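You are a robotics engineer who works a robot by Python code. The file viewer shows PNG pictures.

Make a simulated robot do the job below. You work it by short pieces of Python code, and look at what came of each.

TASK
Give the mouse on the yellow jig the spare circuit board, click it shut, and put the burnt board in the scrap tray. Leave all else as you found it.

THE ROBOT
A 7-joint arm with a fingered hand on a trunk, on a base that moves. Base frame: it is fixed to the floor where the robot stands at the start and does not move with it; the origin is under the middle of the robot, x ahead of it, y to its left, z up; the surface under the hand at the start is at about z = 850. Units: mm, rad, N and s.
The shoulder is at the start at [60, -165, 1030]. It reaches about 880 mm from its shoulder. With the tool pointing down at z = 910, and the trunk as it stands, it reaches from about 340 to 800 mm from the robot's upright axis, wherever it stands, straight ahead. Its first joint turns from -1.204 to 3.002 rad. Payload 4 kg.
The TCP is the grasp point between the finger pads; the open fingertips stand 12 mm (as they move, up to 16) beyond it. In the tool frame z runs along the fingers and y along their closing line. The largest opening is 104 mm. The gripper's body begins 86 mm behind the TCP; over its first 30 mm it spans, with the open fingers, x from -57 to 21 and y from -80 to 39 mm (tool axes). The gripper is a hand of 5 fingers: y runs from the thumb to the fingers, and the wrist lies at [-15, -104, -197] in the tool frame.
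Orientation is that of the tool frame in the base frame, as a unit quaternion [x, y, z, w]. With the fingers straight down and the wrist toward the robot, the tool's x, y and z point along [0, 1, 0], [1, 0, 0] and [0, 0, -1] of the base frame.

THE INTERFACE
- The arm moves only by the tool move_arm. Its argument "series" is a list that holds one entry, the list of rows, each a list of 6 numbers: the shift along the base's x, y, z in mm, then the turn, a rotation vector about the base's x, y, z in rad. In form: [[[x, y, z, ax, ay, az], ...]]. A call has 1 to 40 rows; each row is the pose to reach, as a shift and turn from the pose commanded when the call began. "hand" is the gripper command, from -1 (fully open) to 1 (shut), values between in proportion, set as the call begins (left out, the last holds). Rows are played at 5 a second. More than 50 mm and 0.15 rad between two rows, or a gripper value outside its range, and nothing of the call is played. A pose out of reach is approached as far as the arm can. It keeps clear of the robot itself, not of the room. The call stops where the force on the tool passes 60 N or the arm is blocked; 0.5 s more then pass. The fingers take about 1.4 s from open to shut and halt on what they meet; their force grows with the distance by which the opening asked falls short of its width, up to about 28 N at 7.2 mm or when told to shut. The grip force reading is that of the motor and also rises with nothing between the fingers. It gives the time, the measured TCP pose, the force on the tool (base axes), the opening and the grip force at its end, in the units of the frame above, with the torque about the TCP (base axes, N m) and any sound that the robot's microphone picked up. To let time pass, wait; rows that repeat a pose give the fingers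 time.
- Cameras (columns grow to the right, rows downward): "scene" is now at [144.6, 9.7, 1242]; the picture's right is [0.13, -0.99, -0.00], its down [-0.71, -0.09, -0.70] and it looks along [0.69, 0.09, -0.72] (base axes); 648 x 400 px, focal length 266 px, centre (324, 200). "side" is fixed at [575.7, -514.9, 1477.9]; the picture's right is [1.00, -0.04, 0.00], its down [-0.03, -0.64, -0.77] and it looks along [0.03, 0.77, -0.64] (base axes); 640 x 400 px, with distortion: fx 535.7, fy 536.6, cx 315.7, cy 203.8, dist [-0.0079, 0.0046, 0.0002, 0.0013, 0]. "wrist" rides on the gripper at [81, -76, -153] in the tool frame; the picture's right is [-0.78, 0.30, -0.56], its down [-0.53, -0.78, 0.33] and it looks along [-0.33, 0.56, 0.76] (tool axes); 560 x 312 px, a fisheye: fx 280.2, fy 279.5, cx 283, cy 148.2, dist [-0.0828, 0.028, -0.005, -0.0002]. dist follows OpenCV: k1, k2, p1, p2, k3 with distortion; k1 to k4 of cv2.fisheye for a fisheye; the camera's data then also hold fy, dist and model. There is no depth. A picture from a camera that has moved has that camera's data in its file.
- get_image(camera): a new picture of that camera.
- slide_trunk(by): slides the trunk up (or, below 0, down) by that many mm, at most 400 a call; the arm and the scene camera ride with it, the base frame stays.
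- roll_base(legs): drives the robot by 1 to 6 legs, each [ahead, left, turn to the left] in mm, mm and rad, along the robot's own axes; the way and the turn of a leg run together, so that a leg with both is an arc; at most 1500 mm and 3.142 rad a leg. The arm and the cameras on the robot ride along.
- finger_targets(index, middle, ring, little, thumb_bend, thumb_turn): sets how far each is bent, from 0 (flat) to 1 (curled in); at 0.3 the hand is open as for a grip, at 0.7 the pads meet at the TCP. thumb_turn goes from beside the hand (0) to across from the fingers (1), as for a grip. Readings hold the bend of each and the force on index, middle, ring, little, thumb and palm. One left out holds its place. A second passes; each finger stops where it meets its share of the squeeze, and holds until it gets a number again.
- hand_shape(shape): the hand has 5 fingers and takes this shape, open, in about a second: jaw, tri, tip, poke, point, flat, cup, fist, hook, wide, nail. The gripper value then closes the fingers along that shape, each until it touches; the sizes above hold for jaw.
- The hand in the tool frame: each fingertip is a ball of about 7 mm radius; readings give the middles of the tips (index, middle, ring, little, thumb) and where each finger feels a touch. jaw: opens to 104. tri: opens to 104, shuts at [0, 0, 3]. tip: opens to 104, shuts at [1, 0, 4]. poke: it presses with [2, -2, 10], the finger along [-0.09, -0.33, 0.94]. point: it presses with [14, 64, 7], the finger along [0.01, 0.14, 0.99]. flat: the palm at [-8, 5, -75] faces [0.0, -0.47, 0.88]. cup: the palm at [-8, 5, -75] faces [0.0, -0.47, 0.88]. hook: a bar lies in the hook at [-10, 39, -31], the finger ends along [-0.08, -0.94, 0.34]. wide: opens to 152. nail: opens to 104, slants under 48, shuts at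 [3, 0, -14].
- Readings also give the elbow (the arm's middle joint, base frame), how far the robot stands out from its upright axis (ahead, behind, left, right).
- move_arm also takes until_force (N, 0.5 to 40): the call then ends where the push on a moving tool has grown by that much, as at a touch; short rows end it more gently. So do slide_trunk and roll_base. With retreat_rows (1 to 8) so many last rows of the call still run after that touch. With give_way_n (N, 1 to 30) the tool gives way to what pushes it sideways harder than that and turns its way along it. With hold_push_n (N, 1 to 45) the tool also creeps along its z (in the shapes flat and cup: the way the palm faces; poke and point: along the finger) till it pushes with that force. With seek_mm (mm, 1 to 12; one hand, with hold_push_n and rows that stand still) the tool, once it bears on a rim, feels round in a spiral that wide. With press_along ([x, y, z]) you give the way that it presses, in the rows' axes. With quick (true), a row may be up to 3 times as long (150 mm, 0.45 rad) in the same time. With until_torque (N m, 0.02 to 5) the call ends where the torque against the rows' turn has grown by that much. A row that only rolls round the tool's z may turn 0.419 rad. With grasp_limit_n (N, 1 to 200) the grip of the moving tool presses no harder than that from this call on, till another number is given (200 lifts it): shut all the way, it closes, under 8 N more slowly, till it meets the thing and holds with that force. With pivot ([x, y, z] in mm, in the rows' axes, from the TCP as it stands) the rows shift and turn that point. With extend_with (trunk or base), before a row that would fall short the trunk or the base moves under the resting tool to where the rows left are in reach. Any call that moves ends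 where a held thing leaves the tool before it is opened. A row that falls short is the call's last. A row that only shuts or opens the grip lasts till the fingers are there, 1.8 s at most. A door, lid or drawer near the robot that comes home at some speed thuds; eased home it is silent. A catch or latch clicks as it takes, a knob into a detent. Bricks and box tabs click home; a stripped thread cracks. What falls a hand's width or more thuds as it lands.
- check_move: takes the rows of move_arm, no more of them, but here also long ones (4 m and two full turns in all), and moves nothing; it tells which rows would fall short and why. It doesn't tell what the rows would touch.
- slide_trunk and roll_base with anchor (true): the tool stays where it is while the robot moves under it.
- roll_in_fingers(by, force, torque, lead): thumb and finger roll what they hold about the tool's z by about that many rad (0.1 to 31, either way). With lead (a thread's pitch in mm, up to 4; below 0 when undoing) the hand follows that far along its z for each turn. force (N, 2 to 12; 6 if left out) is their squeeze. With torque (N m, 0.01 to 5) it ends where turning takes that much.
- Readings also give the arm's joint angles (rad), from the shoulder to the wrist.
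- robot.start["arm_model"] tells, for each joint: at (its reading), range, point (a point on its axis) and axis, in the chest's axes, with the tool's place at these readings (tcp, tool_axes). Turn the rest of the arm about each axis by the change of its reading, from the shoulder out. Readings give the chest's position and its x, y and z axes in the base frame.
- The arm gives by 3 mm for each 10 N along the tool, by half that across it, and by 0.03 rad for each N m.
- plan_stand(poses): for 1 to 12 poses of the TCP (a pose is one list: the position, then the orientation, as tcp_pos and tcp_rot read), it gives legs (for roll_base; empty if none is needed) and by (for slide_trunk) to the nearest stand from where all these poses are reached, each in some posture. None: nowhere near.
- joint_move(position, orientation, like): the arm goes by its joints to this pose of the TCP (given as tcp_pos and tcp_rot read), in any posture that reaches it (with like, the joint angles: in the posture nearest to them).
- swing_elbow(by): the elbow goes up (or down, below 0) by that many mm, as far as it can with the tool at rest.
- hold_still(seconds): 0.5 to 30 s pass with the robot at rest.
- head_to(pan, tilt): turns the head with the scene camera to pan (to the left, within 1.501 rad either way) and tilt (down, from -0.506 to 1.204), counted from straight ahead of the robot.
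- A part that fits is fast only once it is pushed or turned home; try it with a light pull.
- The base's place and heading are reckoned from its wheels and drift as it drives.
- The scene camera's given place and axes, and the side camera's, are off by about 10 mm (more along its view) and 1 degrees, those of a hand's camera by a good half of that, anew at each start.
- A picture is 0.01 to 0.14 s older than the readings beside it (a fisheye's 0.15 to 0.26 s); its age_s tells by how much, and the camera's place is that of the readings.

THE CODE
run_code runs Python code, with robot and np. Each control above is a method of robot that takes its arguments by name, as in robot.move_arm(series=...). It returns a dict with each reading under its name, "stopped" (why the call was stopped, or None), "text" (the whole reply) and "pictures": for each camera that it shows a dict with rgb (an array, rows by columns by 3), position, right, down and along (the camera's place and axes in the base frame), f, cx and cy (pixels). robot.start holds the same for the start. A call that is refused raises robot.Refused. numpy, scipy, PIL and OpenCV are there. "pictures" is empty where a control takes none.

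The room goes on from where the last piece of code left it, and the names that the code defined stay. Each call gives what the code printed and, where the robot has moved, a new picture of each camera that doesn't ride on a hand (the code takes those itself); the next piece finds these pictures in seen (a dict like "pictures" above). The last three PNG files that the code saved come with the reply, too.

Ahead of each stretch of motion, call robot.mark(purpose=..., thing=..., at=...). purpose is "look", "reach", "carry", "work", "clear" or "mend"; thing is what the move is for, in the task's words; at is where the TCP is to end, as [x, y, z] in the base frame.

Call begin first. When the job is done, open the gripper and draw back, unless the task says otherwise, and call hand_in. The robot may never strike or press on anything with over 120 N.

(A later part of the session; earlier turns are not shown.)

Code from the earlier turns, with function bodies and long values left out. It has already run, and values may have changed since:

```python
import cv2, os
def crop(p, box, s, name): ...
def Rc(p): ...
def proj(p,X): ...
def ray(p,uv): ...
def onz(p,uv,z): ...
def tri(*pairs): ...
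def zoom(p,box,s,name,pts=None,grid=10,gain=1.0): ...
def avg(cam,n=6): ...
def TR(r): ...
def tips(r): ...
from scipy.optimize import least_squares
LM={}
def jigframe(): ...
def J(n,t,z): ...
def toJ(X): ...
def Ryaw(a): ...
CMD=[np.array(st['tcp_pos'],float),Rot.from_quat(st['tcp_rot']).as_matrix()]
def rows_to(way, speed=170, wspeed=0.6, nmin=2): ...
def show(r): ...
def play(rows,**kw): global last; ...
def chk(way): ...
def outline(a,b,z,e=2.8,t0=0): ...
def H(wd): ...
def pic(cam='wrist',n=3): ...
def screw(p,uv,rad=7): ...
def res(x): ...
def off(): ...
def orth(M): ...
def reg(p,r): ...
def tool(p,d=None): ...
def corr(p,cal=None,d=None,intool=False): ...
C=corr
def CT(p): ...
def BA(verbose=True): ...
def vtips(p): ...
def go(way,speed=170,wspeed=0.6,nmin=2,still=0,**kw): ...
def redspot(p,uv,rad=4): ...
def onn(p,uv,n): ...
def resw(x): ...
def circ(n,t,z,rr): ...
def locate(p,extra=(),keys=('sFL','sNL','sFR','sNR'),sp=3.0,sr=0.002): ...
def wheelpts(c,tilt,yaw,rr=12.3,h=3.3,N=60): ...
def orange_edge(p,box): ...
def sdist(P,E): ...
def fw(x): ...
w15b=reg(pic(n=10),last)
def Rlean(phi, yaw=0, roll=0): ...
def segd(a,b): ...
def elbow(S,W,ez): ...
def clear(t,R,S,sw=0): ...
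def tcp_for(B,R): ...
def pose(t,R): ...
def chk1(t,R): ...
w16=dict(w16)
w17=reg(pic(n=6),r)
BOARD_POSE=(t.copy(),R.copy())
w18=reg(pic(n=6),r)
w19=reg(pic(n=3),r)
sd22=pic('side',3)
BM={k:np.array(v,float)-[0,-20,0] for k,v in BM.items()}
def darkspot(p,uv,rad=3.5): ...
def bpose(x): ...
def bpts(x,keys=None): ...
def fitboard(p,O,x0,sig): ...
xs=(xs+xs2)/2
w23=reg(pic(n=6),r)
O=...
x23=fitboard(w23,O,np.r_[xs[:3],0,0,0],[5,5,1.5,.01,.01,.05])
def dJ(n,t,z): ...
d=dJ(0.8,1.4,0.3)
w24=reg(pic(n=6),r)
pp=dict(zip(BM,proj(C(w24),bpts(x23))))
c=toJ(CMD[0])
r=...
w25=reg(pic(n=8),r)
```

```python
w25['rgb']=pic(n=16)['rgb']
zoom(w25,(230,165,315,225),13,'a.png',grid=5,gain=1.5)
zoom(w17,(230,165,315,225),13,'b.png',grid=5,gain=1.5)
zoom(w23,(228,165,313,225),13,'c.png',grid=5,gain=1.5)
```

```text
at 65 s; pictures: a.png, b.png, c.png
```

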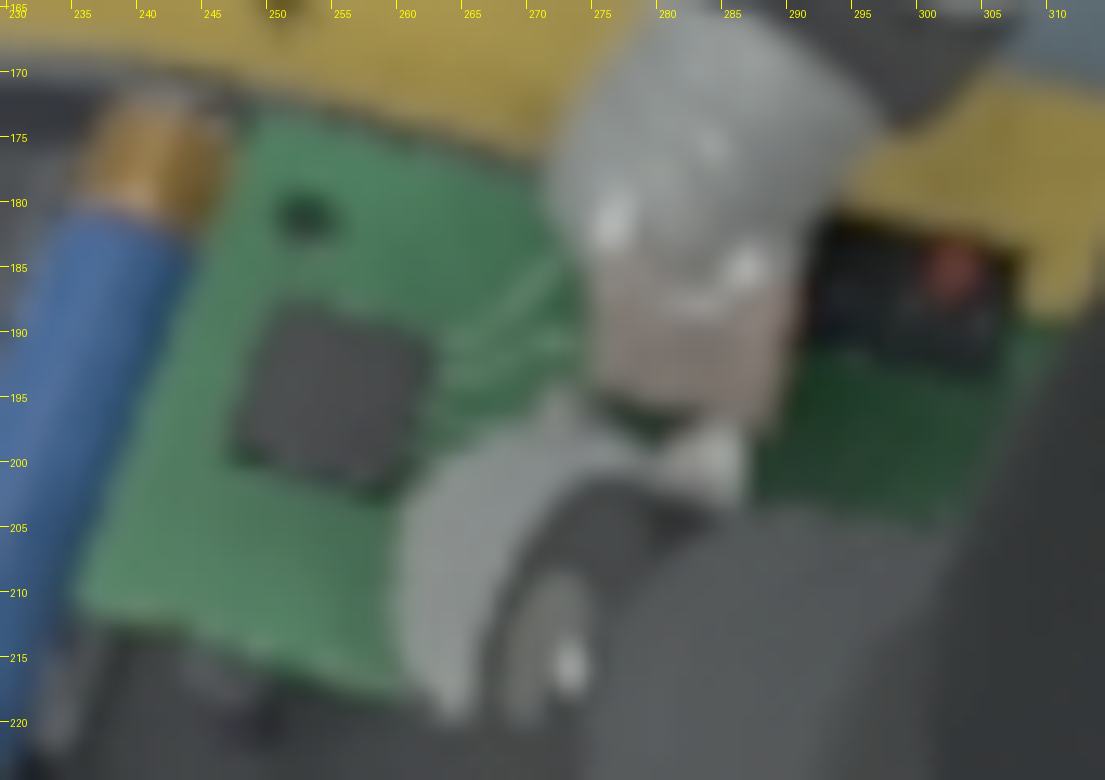

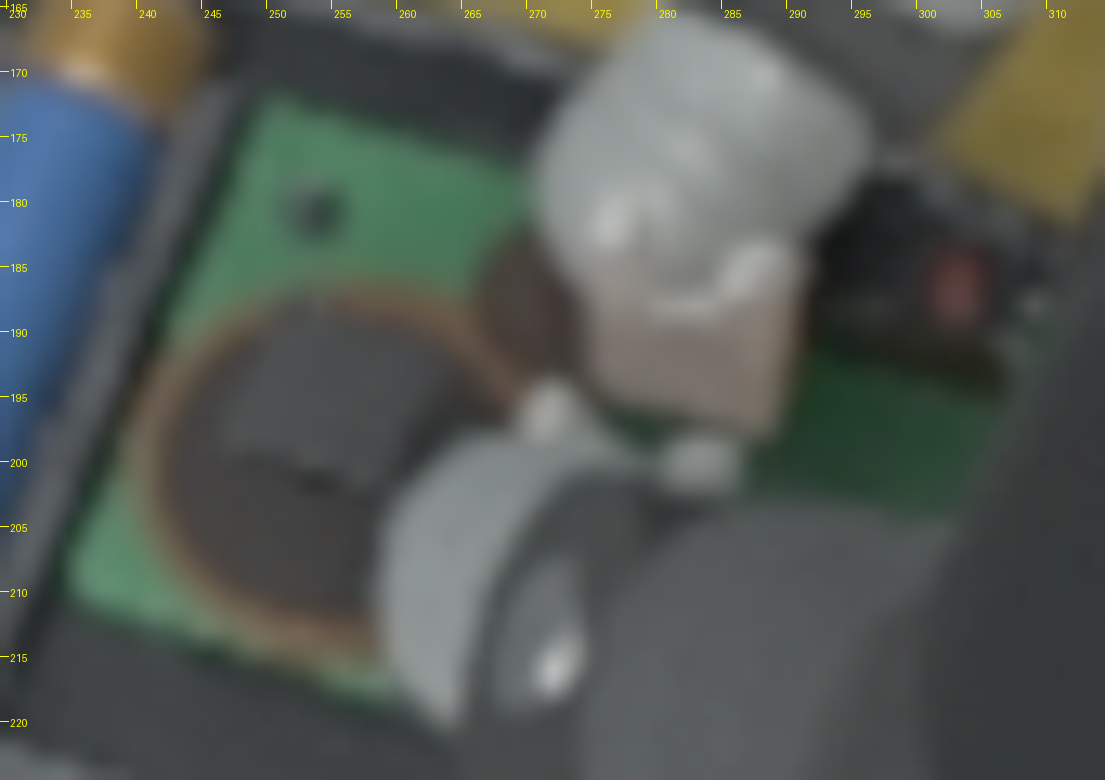

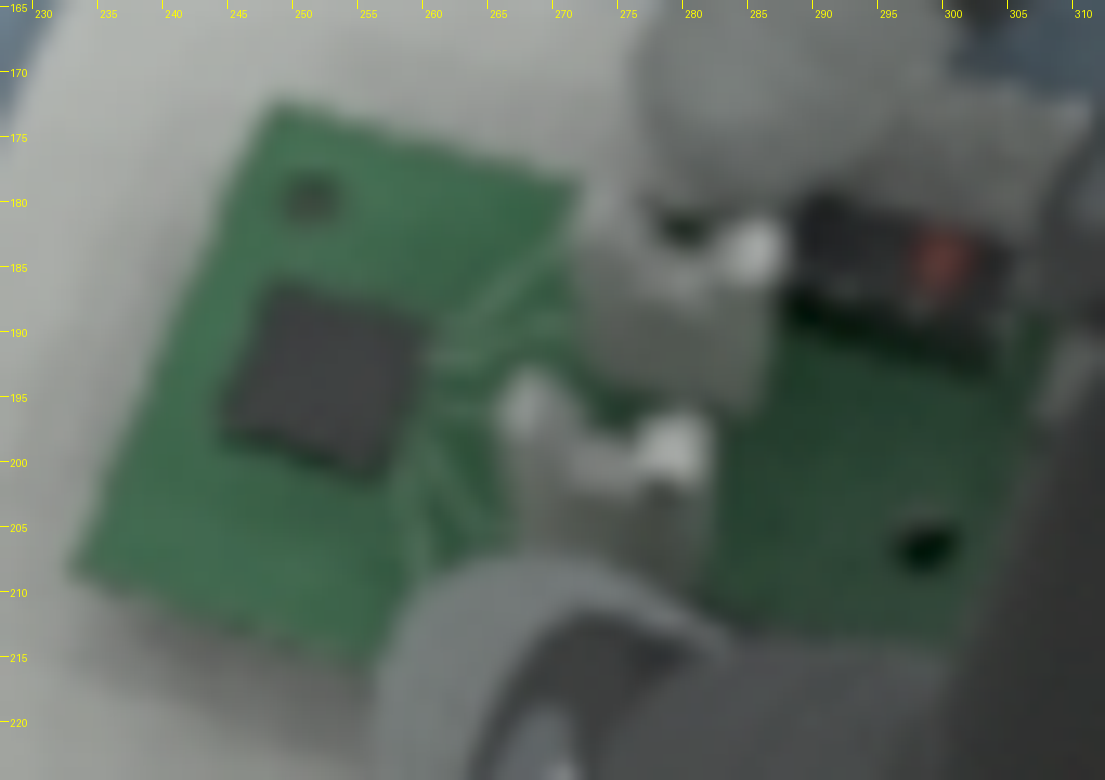

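```python
def green(p):
    a=p['rgb'].astype(float); return (a[...,1]-np.maximum(a[...,0],a[...,2])*0.5-np.minimum(a[...,0],a[...,2])*0.5)
from scipy.ndimage import map_coordinates, gaussian_filter
def edgepts(p,a,b,n=8,L=3.5,ch=None):
    G=gaussian_filter(green(p) if ch is None else ch,0.5); a=np.array(a,float); b=np.array(b,float); d=(b-a)/np.linalg.norm(b-a); nr=np.array([-d[1],d[0]]); out=[]
    for u in np.linspace(0,1,n):
        s=np.linspace(-L,L,71); P=a+(b-a)*u+np.outer(s,nr); g=map_coordinates(G,[P[:,1],P[:,0]],order=3)
        gr=np.abs(np.gradient(g)); wt=np.clip(gr-0.5*gr.max(),0,None); out.append(a+(b-a)*u+nr*(s*wt).sum()/wt.sum())
    return np.array(out)
BM['notchF']=np.array([5.6,0,11.6]); BM['baseFF']=np.array([4.2,-5,0.]); BM['baseFB']=np.array([4.2,5,0.]); BM['swF']=np.array([10,-16,0.]); BM['swB']=np.array([10,-5,0.])
def linedist(q,x,k1,k2,E):
    o,Rb=bpose(x); P=proj(q,[o+Rb@(BM[k1]*(1-u)+BM[k2]*u) for u in (0,.5,1)])
    a,b=(P[0],P[1]) if np.linalg.norm(E.mean(0)-P[0])<np.linalg.norm(E.mean(0)-P[2]) else (P[1],P[2])
    d=(b-a)/np.linalg.norm(b-a); return (E-a)@np.array([-d[1],d[0]])
def fitboard2(p,O,LN,x0,sig):
    x0=np.array(x0,float); q=C(p)
    def f(x): return np.r_[np.concatenate([(proj(q,bpts(x,[k]))[0]-uv)/s for k,uv,s in O]+[linedist(q,x,a,b,E)/s for a,b,E,s in LN]),(x-x0)/sig]
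    s=least_squares(f,x0,x_scale=[1,1,1,.02,.02,.02]); cov=np.linalg.inv(s.jac.T@s.jac); sd_=np.sqrt(np.diag(cov))
    print('board',s.x[:3],np.degrees(s.x[3:]),'sd',sd_[:3],np.degrees(sd_[3:]),{k:(proj(q,bpts(s.x,[k]))[0]-uv).round(1).tolist() for k,uv,_ in O},[linedist(q,s.x,a,b,E).mean().round(2) for a,b,E,_ in LN]); return s.x
LN17=[('FB','NB',edgepts(w17,(248.5,174),(235.5,207)),.8),('FB','FF',edgepts(w17,(253,172.3),(268,176.7),5),.8),('NB','NF',edgepts(w17,(237,212),(258,218.5),5),1.2),('swB','swF',edgepts(w17,(294,192),(304,195),4),.8)]
O17=[('rF',redspot(w17,(303,186.7)),.3),('hB',darkspot(w17,(253.6,181),4),.5),('tFB',(276.7,182),.5),('notchF',(282.3,188.2),.5),('baseFF',(288.5,198.3),.6),('tNB',(271.7,196),.7),('tNF',(283.5,200.2),.7)]
x17=fitboard2(w17,O17,LN17,[0,-20,877.6,0,0,0],[5,5,1,.05,.05,.1])
LN25=[('FB','NB',edgepts(w25,(248.3,175),(236,208)),.8),('FB','FF',edgepts(w25,(252,172.8),(268,177),5),.8),('NB','NF',edgepts(w25,(238,212.3),(257,218),5),.8),('swB','swF',edgepts(w25,(294,191.3),(304,193.7),4),.8)]
O25=[('rF',redspot(w25,(302.7,185.2)),.3),('hB',darkspot(w25,(253,181.3),4),.4),('tFB',(276.6,181.5),.5),('notchF',(283,188),.5),('baseFF',(288.7,198),.6),('tNB',(272.5,195.8),.7),('tNF',(284.3,200),.7)]
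t25,R25_=tool(w25); z0=toJ(t25)[2]-14.3
x25=fitboard2(w25,O25,LN25,[0,-20,z0,0,0,0],[5,5,1,.05,.05,.1])
print(toJ(t25)-x25[:3], toJ(tool(w17)[0])-x17[:3])
LN16=[('FB','NB',edgepts(w16,(246.8,180),(234,211)),.8),('FB','FF',edgepts(w16,(251,179),(266,183.3),5),.8),('NB','NF',edgepts(w16,(235,216),(252,221.5),5),1.2),('swB','swF',edgepts(w16,(290,197.3),(301,200.3),4),.8)]
O16=[('rF',redspot(w16,(298.6,191.5)),.3),('hB',darkspot(w16,(251.3,186),4),.5),('tFB',(272.7,187.5),.5),('notchF',(279,193.5),.5),('baseFF',(284.8,203),.6),('tNB',(267.5,202),.7),('tNF',(279.3,205.7),.7)]
x16=fitboard2(w16,O16,LN16,[0,-20,877.6,0,0,0],[5,5,1,.05,.05,.1])
```

```text
board [  0.65 -20.35 877.38] [ 0.55 -0.3   0.16] sd [0.39 0.19 0.77] [0.64 0.7  0.47] {'rF': [0.1, -0.2], 'hB': [-0.0, -0.2], 'tFB': [0.0, 0.1], 'notchF': [0.2, -0.5], 'baseFF': [-0.0, 0.2], 'tNB': [-0.2, 0.8], 'tNF': [-0.0, -0.0]} [np.float64(-0.02), np.float64(-0.19), np.float64(0.08), np.float64(-0.23)]
board [ -0.65 -20.2  896.5 ] [0.94 0.23 2.85] sd [0.37 0.18 0.74] [0.63 0.69 0.44] {'rF': [-0.1, 0.5], 'hB': [0.0, 0.1], 'tFB': [0.2, 0.1], 'notchF': [-0.5, -1.0], 'baseFF': [-0.2, -0.3], 'tNB': [-0.1, 0.6], 'tNF': [0.2, -0.7]} [np.float64(0.19), np.float64(0.21), np.float64(0.05), np.float64(0.21)]
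[ 0.09  0.51 13.34] [ 0.39  0.4  13.56]
board [  0.18 -19.95 877.3 ] [-0.13 -0.52  0.32] sd [0.39 0.2  0.8 ] [0.66 0.73 0.48] {'rF': [0.2, -0.1], 'hB': [-0.1, 0.2], 'tFB': [0.1, 0.5], 'notchF': [-0.5, -0.4], 'baseFF': [-0.1, 0.3], 'tNB': [0.2, 0.2], 'tNF': [-0.1, -0.3]} [np.float64(-0.06), np.float64(0.0), np.float64(0.18), np.float64(0.01)]
at 65 s; pictures: none, as the robot has not moved
```

```python
def move_board(p,x,xt):
    t,R=tool(p); o,Rb=bpose(x); o2,Rb2=bpose(np.array(xt,float)); D=Rb2@Rb.T
    return o2+D@(t-o), D@R
XT=np.r_[0.25,-20.05,883.3,np.radians([0.2,-0.3,0.25])]
tt,Rt=move_board(w25,x25,XT)
CMD[0],CMD[1]=[a.copy() for a in tool(w25)]
r=go([(tt,Rt)],speed=22,still=2)
w26=reg(pic(n=12),r); t,R=locate(w26,sp=5,sr=0.004); print(toJ(tt))
zoom(w26,(220,160,315,230),11.5,'a.png',grid=5,gain=1.5,pts=proj(C(w26),[LM['pegB'],LM['cross']]))
print(np.abs(w26['rgb'][183:205,245:300].astype(int)-w25['rgb'][183:205,245:300]).mean())
```

```text
t 66.4 stop None | tcp [467.  -81.1 897.8] J [  1.08 -21.62 897.8 ] rot [ 31.47 -13.74  -2.42] F [-0.1, 0.4, 0.2] M [-0.02, -0.02, 0.01] w 13.4 gf 7.4 ff [6.0, 0.0, 0.1, 0.0, 6.3, 0.0] elbow [124.6, -403.0, 1028.8] q [1.405, 1.494, -1.306, 2.482, 0.99, -1.054, 1.765]
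   mean force [-0.26, 0.11, 0.25]
   touch [[0.6, 7.3, 3.0], None, None, None, [-0.1, -6.9, 3.0]]
   joints allow a turn about the tool's z of [1.571, -0.698]
located ['sFL', 'sNL', 'sNR'] res [-0.1 -0.  -0.   0.1  0.  -0.1] d [ 0.65  1.84 -0.77] J [  0.84 -18.99 896.77] rot [ 31.43 -13.65  -2.1 ] cmd-true [-0.7  -0.14 -0.13]
[  0.25 -19.38 896.64]
2.18099173553719
at 66 s; pictures: scene, side, a.png
```

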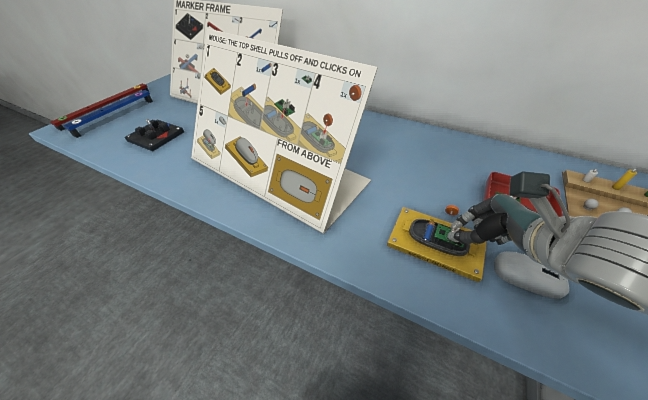

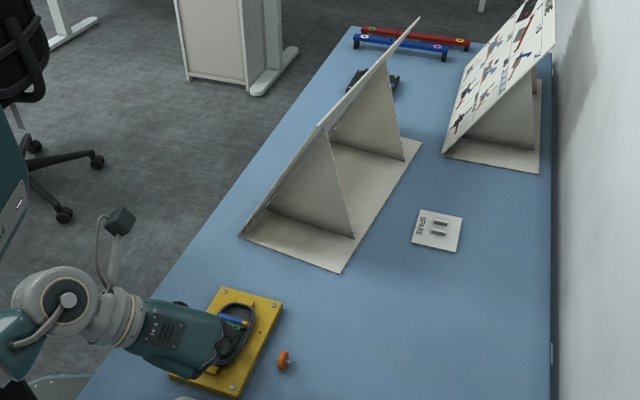

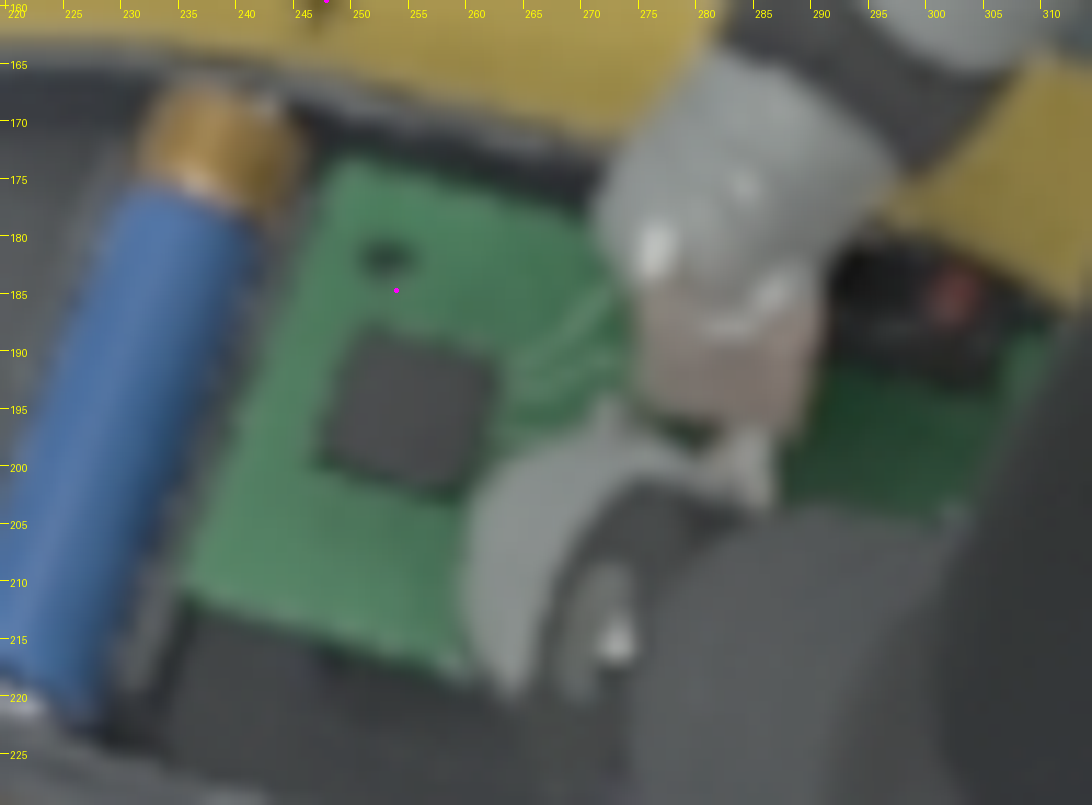

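```python
def crossspot(p):
    uv=proj(C(p),LM['cross'])[0]; return darkspot(p,uv,5.5),uv.round(2)
for p in (w16,w17,w18,w25,w26): print(crossspot(p))
LN26=[('FB','NB',edgepts(w26,(247.8,175.5),(235.7,208.5)),.8),('FB','FF',edgepts(w26,(252,173.5),(268,177.6),5),.8),('NB','NF',edgepts(w26,(238,212.6),(257,218),5),.8),('swB','swF',edgepts(w26,(294,191.3),(304,193.7),4),.8)]
O26=[('rF',redspot(w26,(302.7,185.2)),.3),('hB',darkspot(w26,(253,181.8),4),.4),('tFB',(276.6,181.5),.5),('notchF',(283,188),.5),('baseFF',(288.7,198),.6),('tNB',(272.5,195.8),.7),('tNF',(284.3,200),.7)]
x26=fitboard2(w26,O26,LN26,[0,-20,toJ(t)[2]-13.4,0,0,0],[5,5,0.7,.05,.05,.1])
print('holes',toJ(bpts(x26,['hB','hF'])),'old',toJ(bpts(x16,['hB','hF'])),toJ(bpts(x17,['hB','hF'])),'pegs',toJ(LM['pegB']),toJ(LM['pegF']))
zoom(sd22,(195,315,250,365),18,'a.png',grid=5,gain=2,pts=proj(C(sd22),[LM['pegB'],LM['pegF']]))
```

```text
((np.float64(247.19), np.float64(160.42)), array([247.56, 159.65]))
((np.float64(248.52), np.float64(155.35)), array([248.99, 154.54]))
((np.float64(249.4), np.float64(162.33)), array([249.9 , 161.27]))
((np.float64(251.35), np.float64(165.17)), array([251.7 , 164.97]))
((np.float64(247.08), np.float64(161.78)), array([247.86, 159.53]))
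board [  0.68 -19.57 883.43] [0.44 0.13 0.48] sd [0.31 0.15 0.59] [0.62 0.69 0.44] {'rF': [0.1, 0.2], 'hB': [-0.1, -0.4], 'tFB': [0.2, 0.2], 'notchF': [-0.5, -0.8], 'baseFF': [-0.3, -0.0], 'tNB': [-0.2, 0.6], 'tNF': [0.1, -0.6]} [np.float64(0.19), np.float64(-0.14), np.float64(-0.09), np.float64(-0.03)]
holes [[ 10.69   3.51 883.58]
 [  0.92 -35.57 883.3 ]] old [[ 10.25   3.11 877.34]
 [  0.37 -35.95 877.34]] [[ 10.79   2.68 877.66]
 [  0.8  -36.35 877.23]] pegs [ 10.33   2.89 879.73] [  0.43 -35.68 879.49]
at 66 s; pictures: a.png
```

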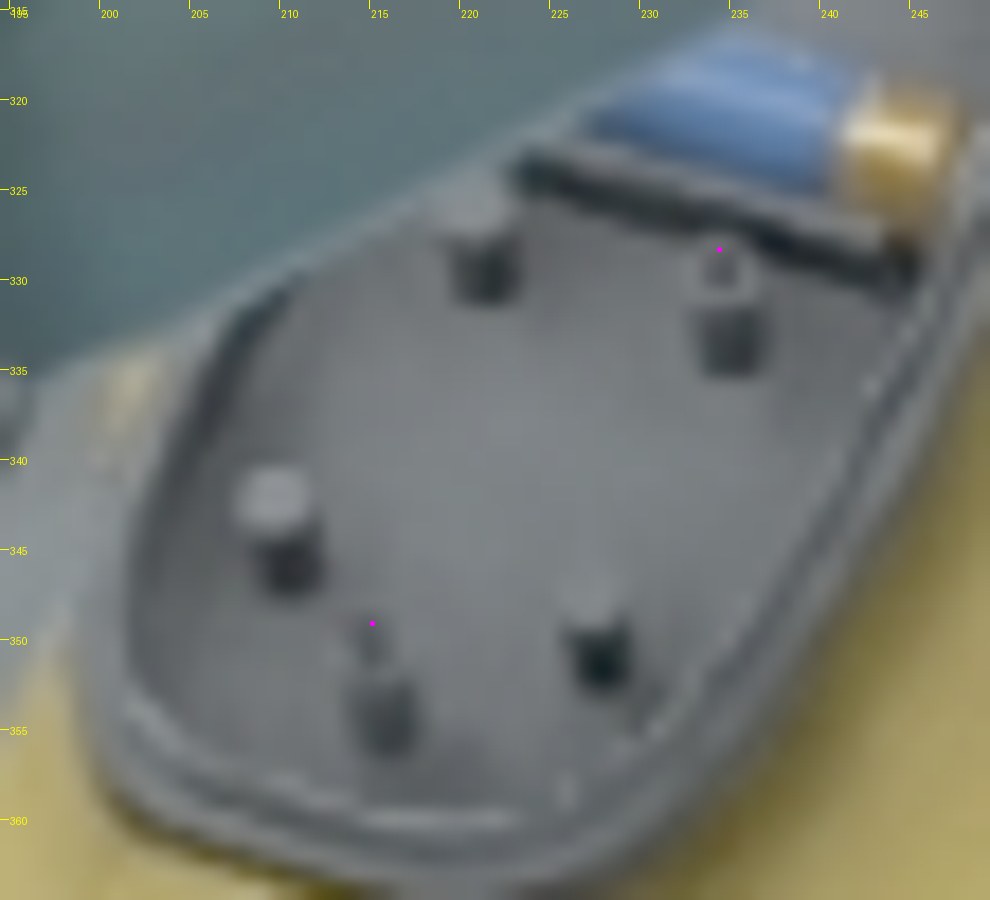

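```python
CMD[0],CMD[1]=[a.copy() for a in tool(w26)]
robot.mark(purpose='carry',thing='spare circuit board',at=(CMD[0]+[0,0,-6]).round(0).tolist())
rows=[np.r_[dJ(-0.4,-0.45,-z),0,0,0] for z in [0.6,1.2,1.7,2.2,2.7,3.2,3.8,4.4,5.0,5.6,6.1,6.6,7.1,7.6]]
r=play(rows,until_force=2.0)
w27=reg(pic(n=12),r); t,R=locate(w27,sp=5,sr=0.004); print(r['fingertips'])
zoom(w27,(220,160,315,230),11.5,'a.png',grid=5,gain=1.5,pts=proj(C(w27),[LM['pegB']]))
```

```text
t 69.7 stop stopped in row 14: the force on the tool changed by as much as was asked; the commanded pose now lies on the row's line, as far along as the tool got | tcp [466.4 -80.9 891.5] J [  0.44 -21.65 891.5 ] rot [ 31.47 -13.74  -2.42] F [0.5, 0.0, 1.4] M [0.0, 0.03, -0.04] w 13.9 gf 6.6 ff [6.3, 0.0, 0.1, 0.0, 6.5, 0.0] elbow [123.3, -401.2, 1024.5] q [1.389, 1.499, -1.312, 2.485, 0.967, -1.04, 1.772]
   touch [[1.9, 8.0, 3.4], None, None, None, [1.4, -6.8, 2.8]]
   joints allow a turn about the tool's z of [1.571, -0.698]
   stopped in row 14 the force on the tool changed by as much as was asked; the commanded pose now lies on the row's line, as far along as the tool got
located ['sFL', 'sNL', 'sNR'] res [ 0.1 -0.  -0.   0.1 -0.  -0. ] d [0.38 1.71 0.01] J [  0.11 -20.   891.28] rot [ 31.41 -13.72  -2.4 ] cmd-true [-0.29 -1.66  0.22]
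[[1.6, 12.1, 3.7], [-7.9, -3.8, -58.1], [-25.0, -4.6, -64.4], [-36.6, -6.1, -70.2], [-0.1, -13.1, 2.0]]
at 70 s; pictures: scene, side, a.png
```

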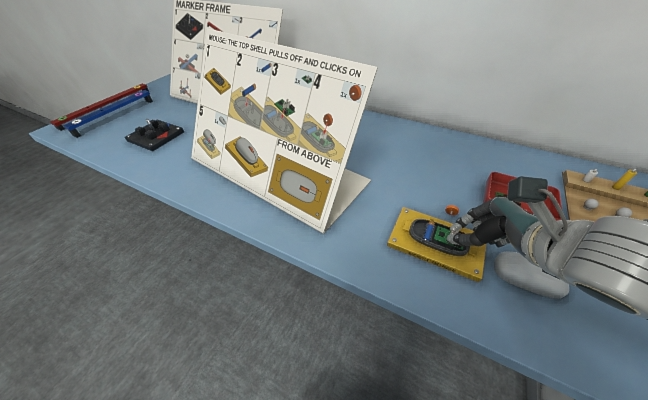

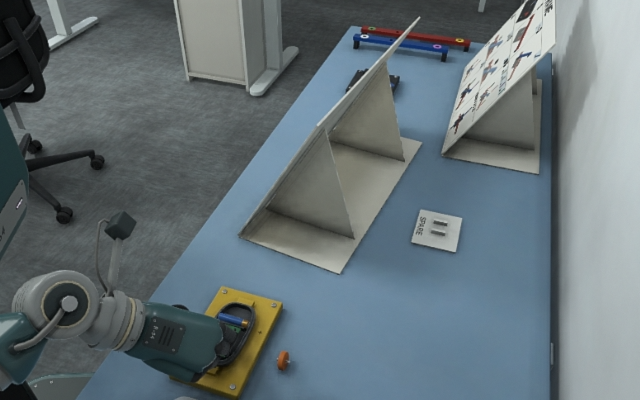

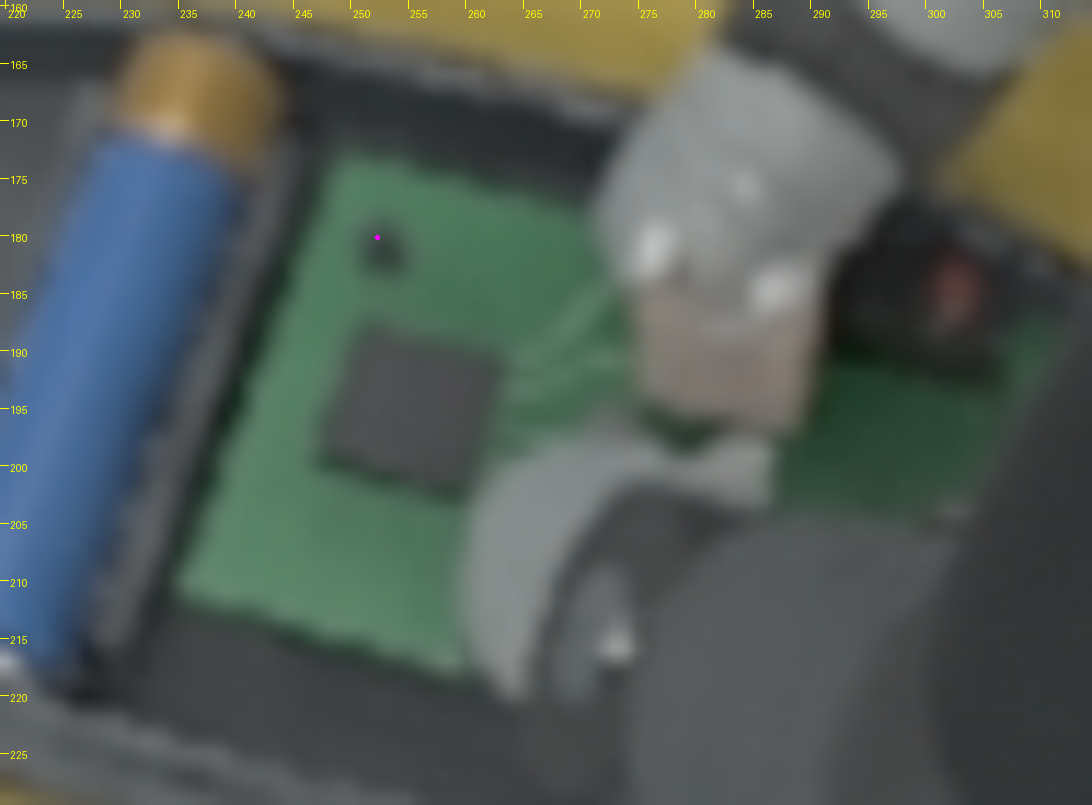

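```python
LN27=[('FB','NB',edgepts(w27,(247.6,175.5),(235.5,208.5)),.8),('FB','FF',edgepts(w27,(252,173.2),(268,177.2),5),.8),('NB','NF',edgepts(w27,(238,212.6),(257,218),5),.8),('swB','swF',edgepts(w27,(294,190.8),(304,193.2),4),.8)]
O27=[('rF',redspot(w27,(302.7,185)),.3),('hB',darkspot(w27,(253,181.5),4),.5),('tFB',(276.6,181.3),.5),('baseFF',(288.7,197.7),.6),('tNF',(284.3,200),.7)]
x27=fitboard2(w27,O27,LN27,[0,-20,toJ(t)[2]-13.4,0,0,0],[5,5,1.5,.05,.05,.1])
CMD[0],CMD[1]=[a.copy() for a in tool(w27)]
robot.mark(purpose='work',thing='spare circuit board',at=(CMD[0]+[0,0,-1]).round(0).tolist())
r=play([[0,0,-z,0,0,0] for z in [0.5,1.0,1.5,1.5,1.5]])
w28=reg(pic(n=8),r); t,R=locate(w28,sp=5,sr=0.004); print(r['fingertips'])
zoom(w28,(220,160,315,230),11.5,'a.png',grid=5,gain=1.5,pts=proj(C(w28),[LM['pegB']]))
```

```text
board [  0.05 -20.53 878.36] [ 0.23 -0.99  0.21] sd [0.46 0.18 0.9 ] [0.76 0.8  0.51] {'rF': [0.1, 0.1], 'hB': [-0.1, -0.3], 'tFB': [-0.1, 0.3], 'baseFF': [-0.3, -0.2], 'tNF': [-0.1, -0.6]} [np.float64(0.04), np.float64(-0.13), np.float64(0.07), np.float64(-0.02)]
t 70.8 stop None | tcp [467.3 -81.  891.5] J [  1.32 -21.42 891.5 ] rot [ 31.38 -13.81  -2.42] F [0.4, -0.3, 2.3] M [0.02, 0.02, 0.0] w 14.0 gf 6.5 ff [6.6, 0.0, 0.0, 0.0, 6.8, 0.0] elbow [125.2, -403.2, 1027.7] q [1.386, 1.497, -1.314, 2.485, 0.96, -1.038, 1.775]
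   mean force [0.07, 0.22, 2.65]
   touch [[0.6, 7.4, 3.1], None, None, None, [0.9, -6.9, 2.5]]
   joints allow a turn about the tool's z of [1.571, -0.698]
located ['sFL', 'sNR'] res [-0.  0. -0. -0.] d [ 0.69  2.19 -0.69] J [  0.05 -19.19 890.65] rot [ 31.39 -13.82  -2.43] cmd-true [-0.24 -0.78 -0.87]
[[1.6, 12.1, 3.7], [-7.9, -3.8, -58.1], [-25.0, -4.6, -64.4], [-36.6, -6.1, -70.2], [0.7, -13.4, 2.7]]
at 71 s; pictures: scene, side, a.png
```

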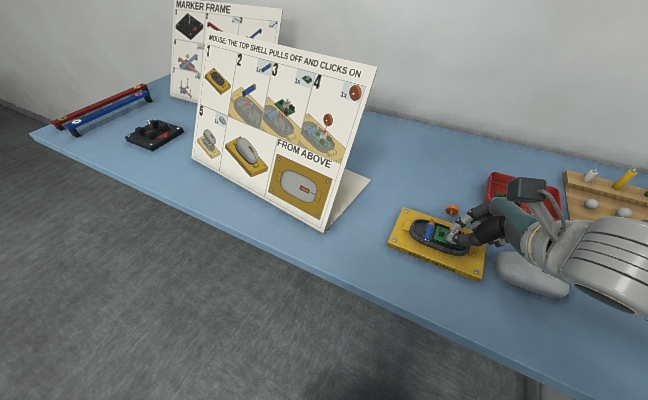

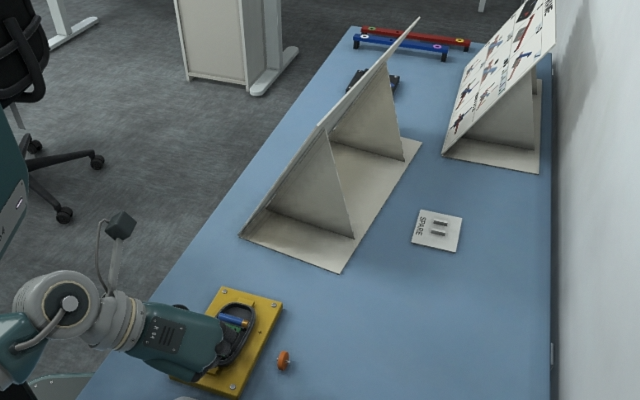

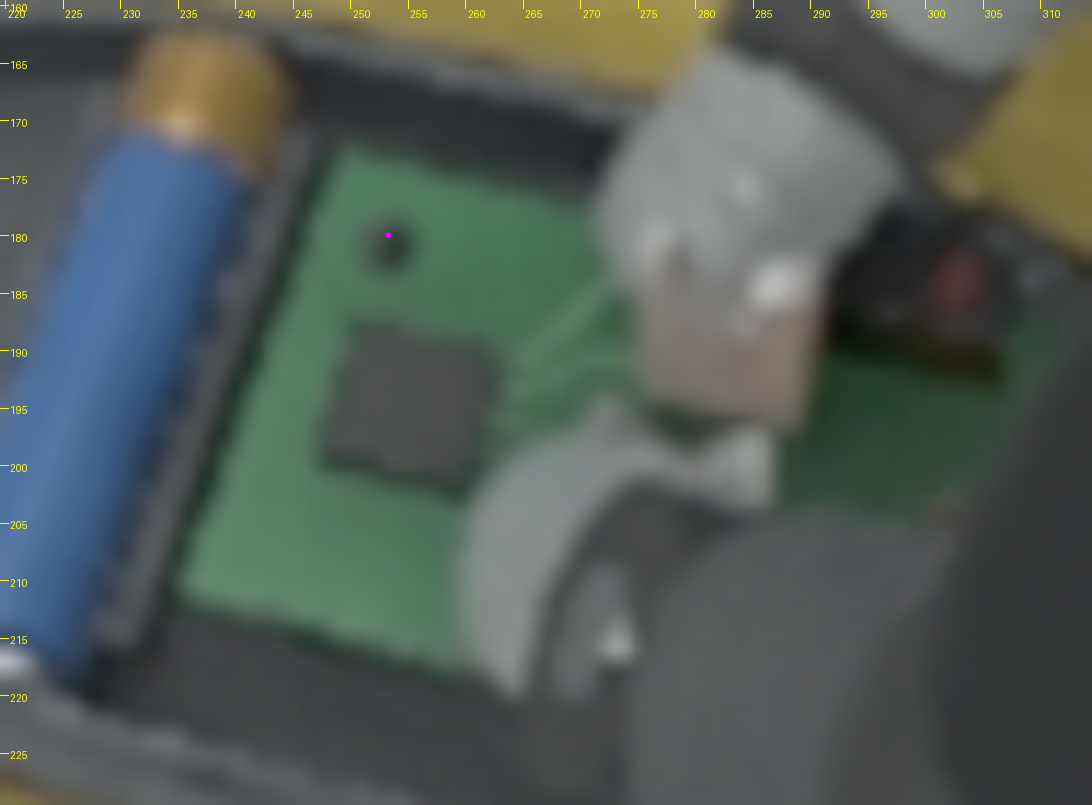

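```python
CMD[0],CMD[1]=[a.copy() for a in tool(w28)]; CMD[0]+=[0,0,-0.8]
robot.mark(purpose='clear',thing='spare circuit board',at=(CMD[0]+[0,0,10]).round(0).tolist())
r=play([[0]*6,[0,0,0.8,0,0,0],[0,0,3,0,0,0],[0,0,7,0,0,0],[0,0,9,0,0,0],[0,0,9,0,0,0],[0,0,9,0,0,0]],hand=H(27))
w29=reg(pic(n=10),r); t,R=locate(w29,sp=5,sr=0.004)
zoom(w29,(225,165,315,235),12,'a.png',grid=5,gain=1.5,pts=proj(C(w29),bpts(x16,['FB','NB','rF','hB','hF','tFB','tFF','tNB','tNF'])))
zoom(w29,(225,165,315,235),12,'b.png',grid=5,gain=1.8)
```

```text
t 73.8 stop None | tcp [466.9 -80.1 898.8] J [  0.62 -20.72 898.8 ] rot [ 31.47 -13.74  -2.42] F [0.3, -0.5, -0.2] M [0.0, -0.03, -0.03] w 28.3 gf 0.0 ff [0.1, 0.0, 0.1, 0.0, 0.0, 0.0] elbow [126.1, -398.9, 1029.3] q [1.401, 1.494, -1.297, 2.485, 0.993, -1.059, 1.765]
   mean force [-0.13, -0.07, -0.04]
   joints allow a turn about the tool's z of [1.571, -0.698]
located ['sFL', 'sNL', 'sNR'] res [ 0.1 -0.1 -0.1  0.1 -0.  -0.1] d [ 0.93  0.5  -0.55] J [  0.55 -19.49 898.37] rot [ 31.42 -13.73  -2.4 ] cmd-true [-0.35  0.46  0.48]
at 74 s; pictures: scene, side, a.png, b.png
```

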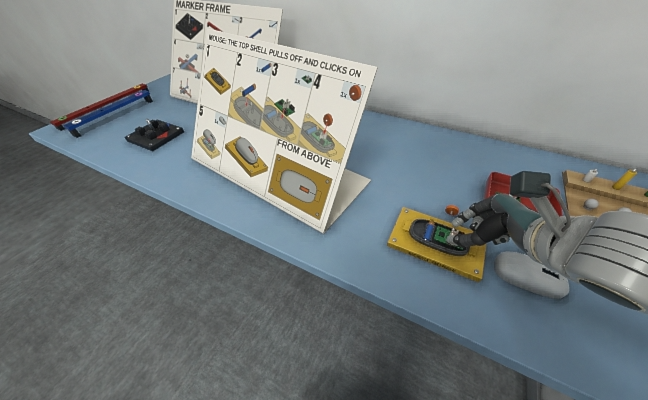

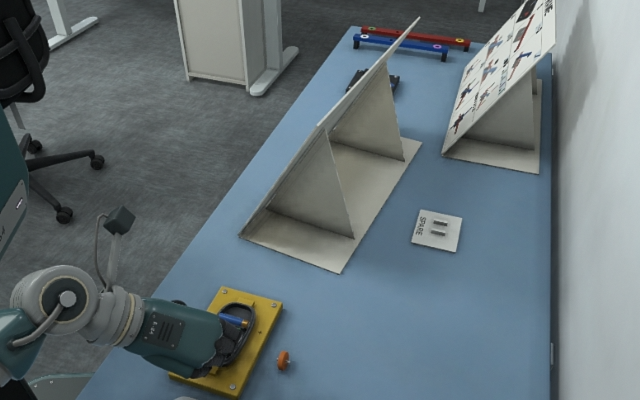

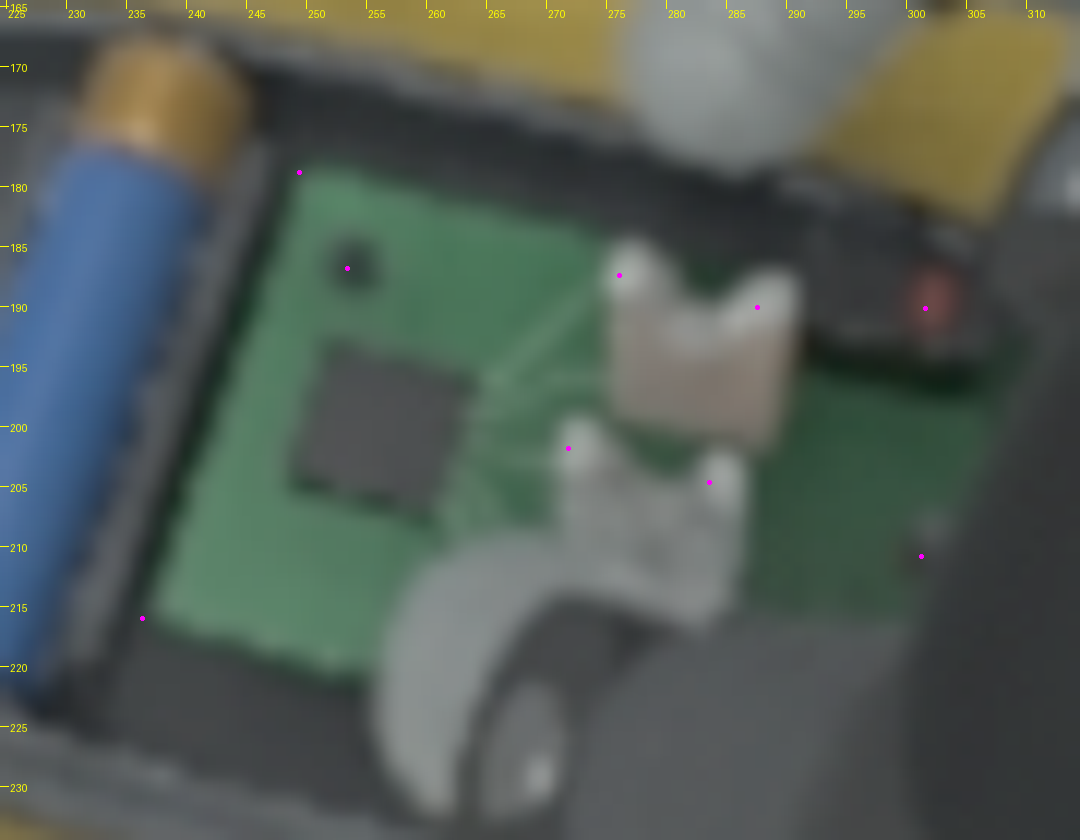

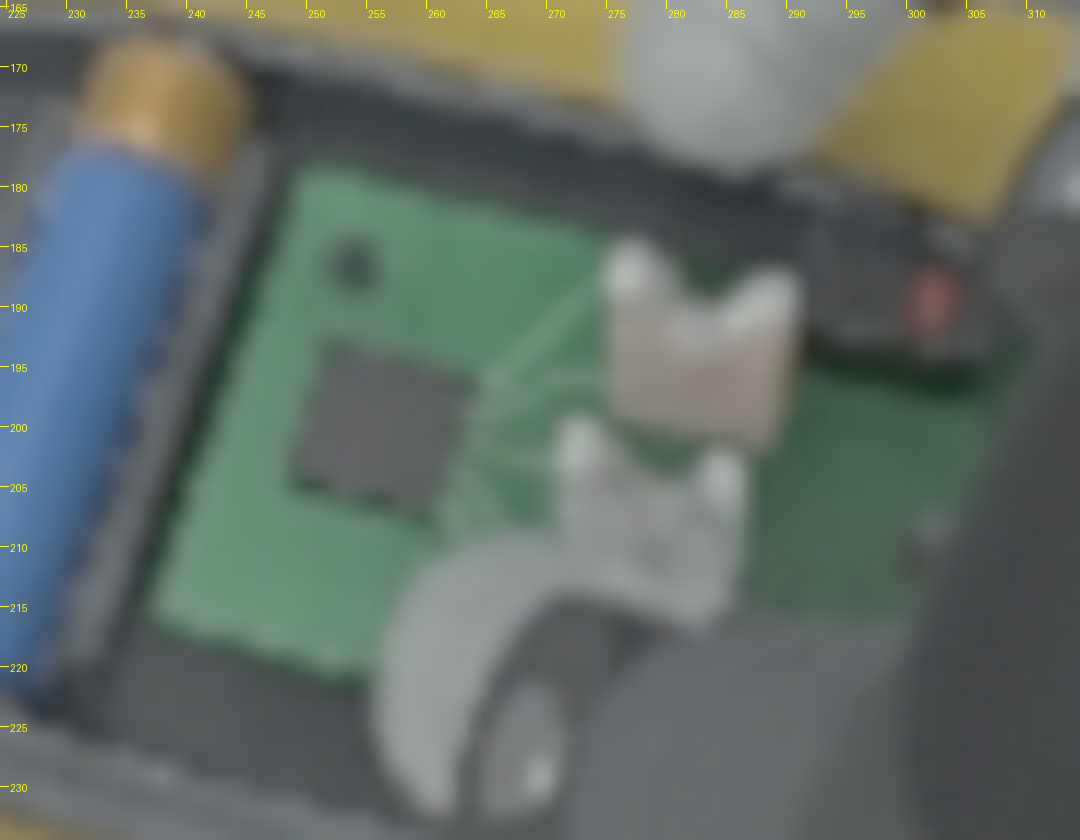

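```python
sd29=pic('side',5)
zoom(w19,(65,230,120,280),18,'a.png',grid=5,gain=1.5)
zoom(sd29,(265,340,305,380),20,'b.png',grid=5,gain=1.3)
zoom(w29,(275,105,320,150),18,'c.png',grid=5,gain=1.3)
```

```text
at 74 s; pictures: a.png, b.png, c.png
```

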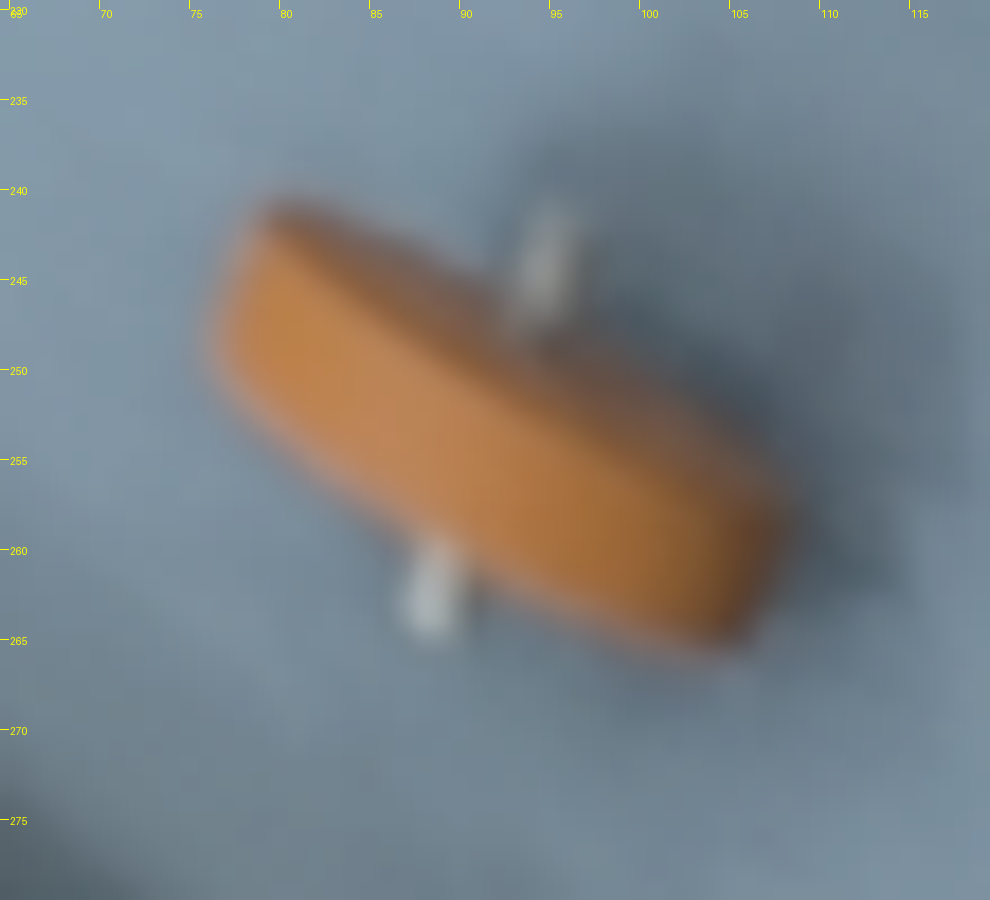

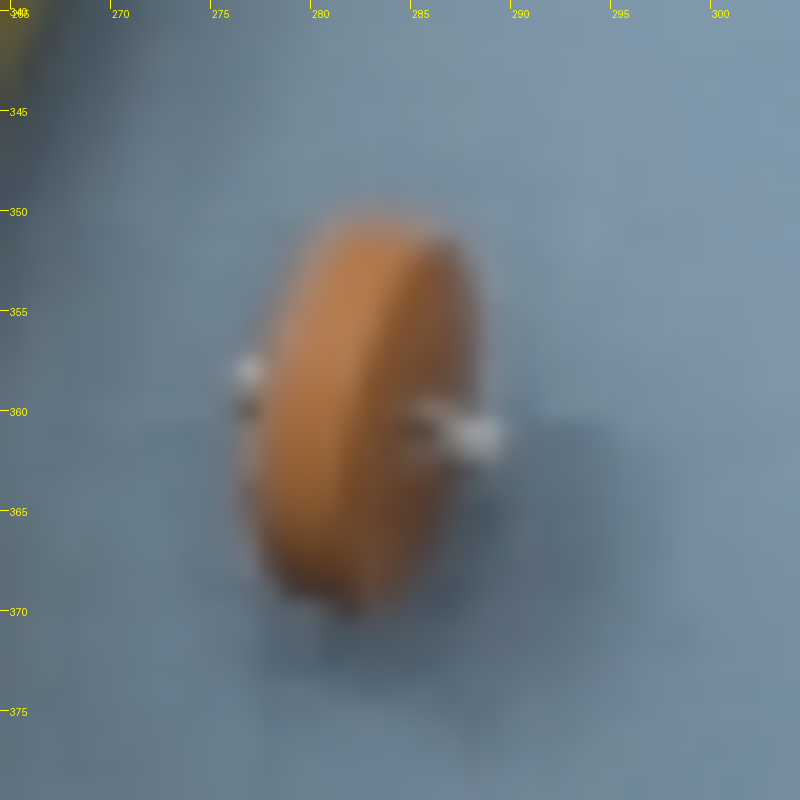

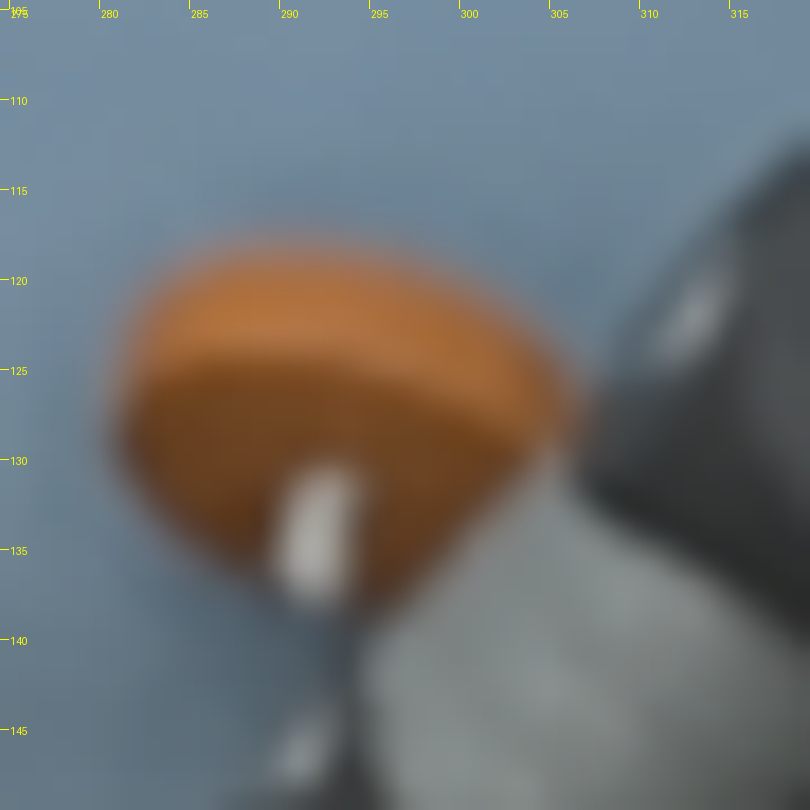

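```python
locate(w19,[('cross',darkspot(w19,(42.5,283),5))],sp=0.8,sr=0.0015)
def orange_edge2(p,box,thr=0.1):
    a=cv2.resize(p['rgb'][box[1]:box[3],box[0]:box[2]],None,fx=6,fy=6,interpolation=cv2.INTER_CUBIC).astype(float)
    m=((a[...,0]-a[...,2])/(a[...,0]+a[...,2]+1)>thr)&(a[...,1]<0.88*a[...,0])
    cs,_=cv2.findContours(m.astype(np.uint8),cv2.RETR_EXTERNAL,cv2.CHAIN_APPROX_NONE); c=max(cs,key=len)[:,0].astype(float)
    return (c+0.5)/6-0.5+box[:2]
V=[(w19,orange_edge2(w19,(70,235,115,272))[::6]),(sd29,orange_edge2(sd29,(272,346,294,374))[::6])]
E=orange_edge2(w29,(276,113,310,142))[::6]; V.append((w29,E[(E[:,0]-287)*0.8+(E[:,1]-137)*0.6<0]))
E=orange_edge2(w15b,(245,185,295,220))[::6]; V.append((w15b,E[(E[:,1]<208)]))
def fw(x):
    P,_=wheelpts(J(*x[:3]),x[3],x[4],x[5],x[6]); P=np.vstack(P)
    return np.concatenate([sdist(proj(C(p),P)+x[7+2*i:9+2*i],E) for i,(p,E) in enumerate(V)]+[x[7:]*1.5])
s=least_squares(fw,np.r_[87,-10,862,-0.15,0,12.3,3.3,np.zeros(8)],loss='soft_l1',f_scale=.4,x_scale=np.r_[1,1,1,.05,.05,1,1,np.ones(8)]); xw=s.x
print(xw[:3],np.degrees(xw[3:5]),xw[5:],np.abs(s.fun).mean())
P,_=wheelpts(J(*xw[:3]),*xw[3:7]); P=np.vstack(P)
zoom(w19,(65,230,120,280),18,'a.png',grid=5,gain=1.5,pts=proj(C(w19),P))
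zoom(w29,(275,105,320,150),18,'c.png',grid=5,gain=1.3,pts=proj(C(w29),P))
```

```text
located ['cross'] res [0. 0.] d [-0.04 -0.34 -0.28] J [ 180.35 -114.87  869.18] rot [23.31 -9.25  0.14] cmd-true [0.67 0.59 1.32]
[ 86.36 -11.23 861.74] [-6.7   0.44] [12.13  3.16 -0.01  0.09 -0.26  0.05  0.03  0.03 -0.06 -0.22] 0.23591769167460638
at 74 s; pictures: a.png, c.png
```

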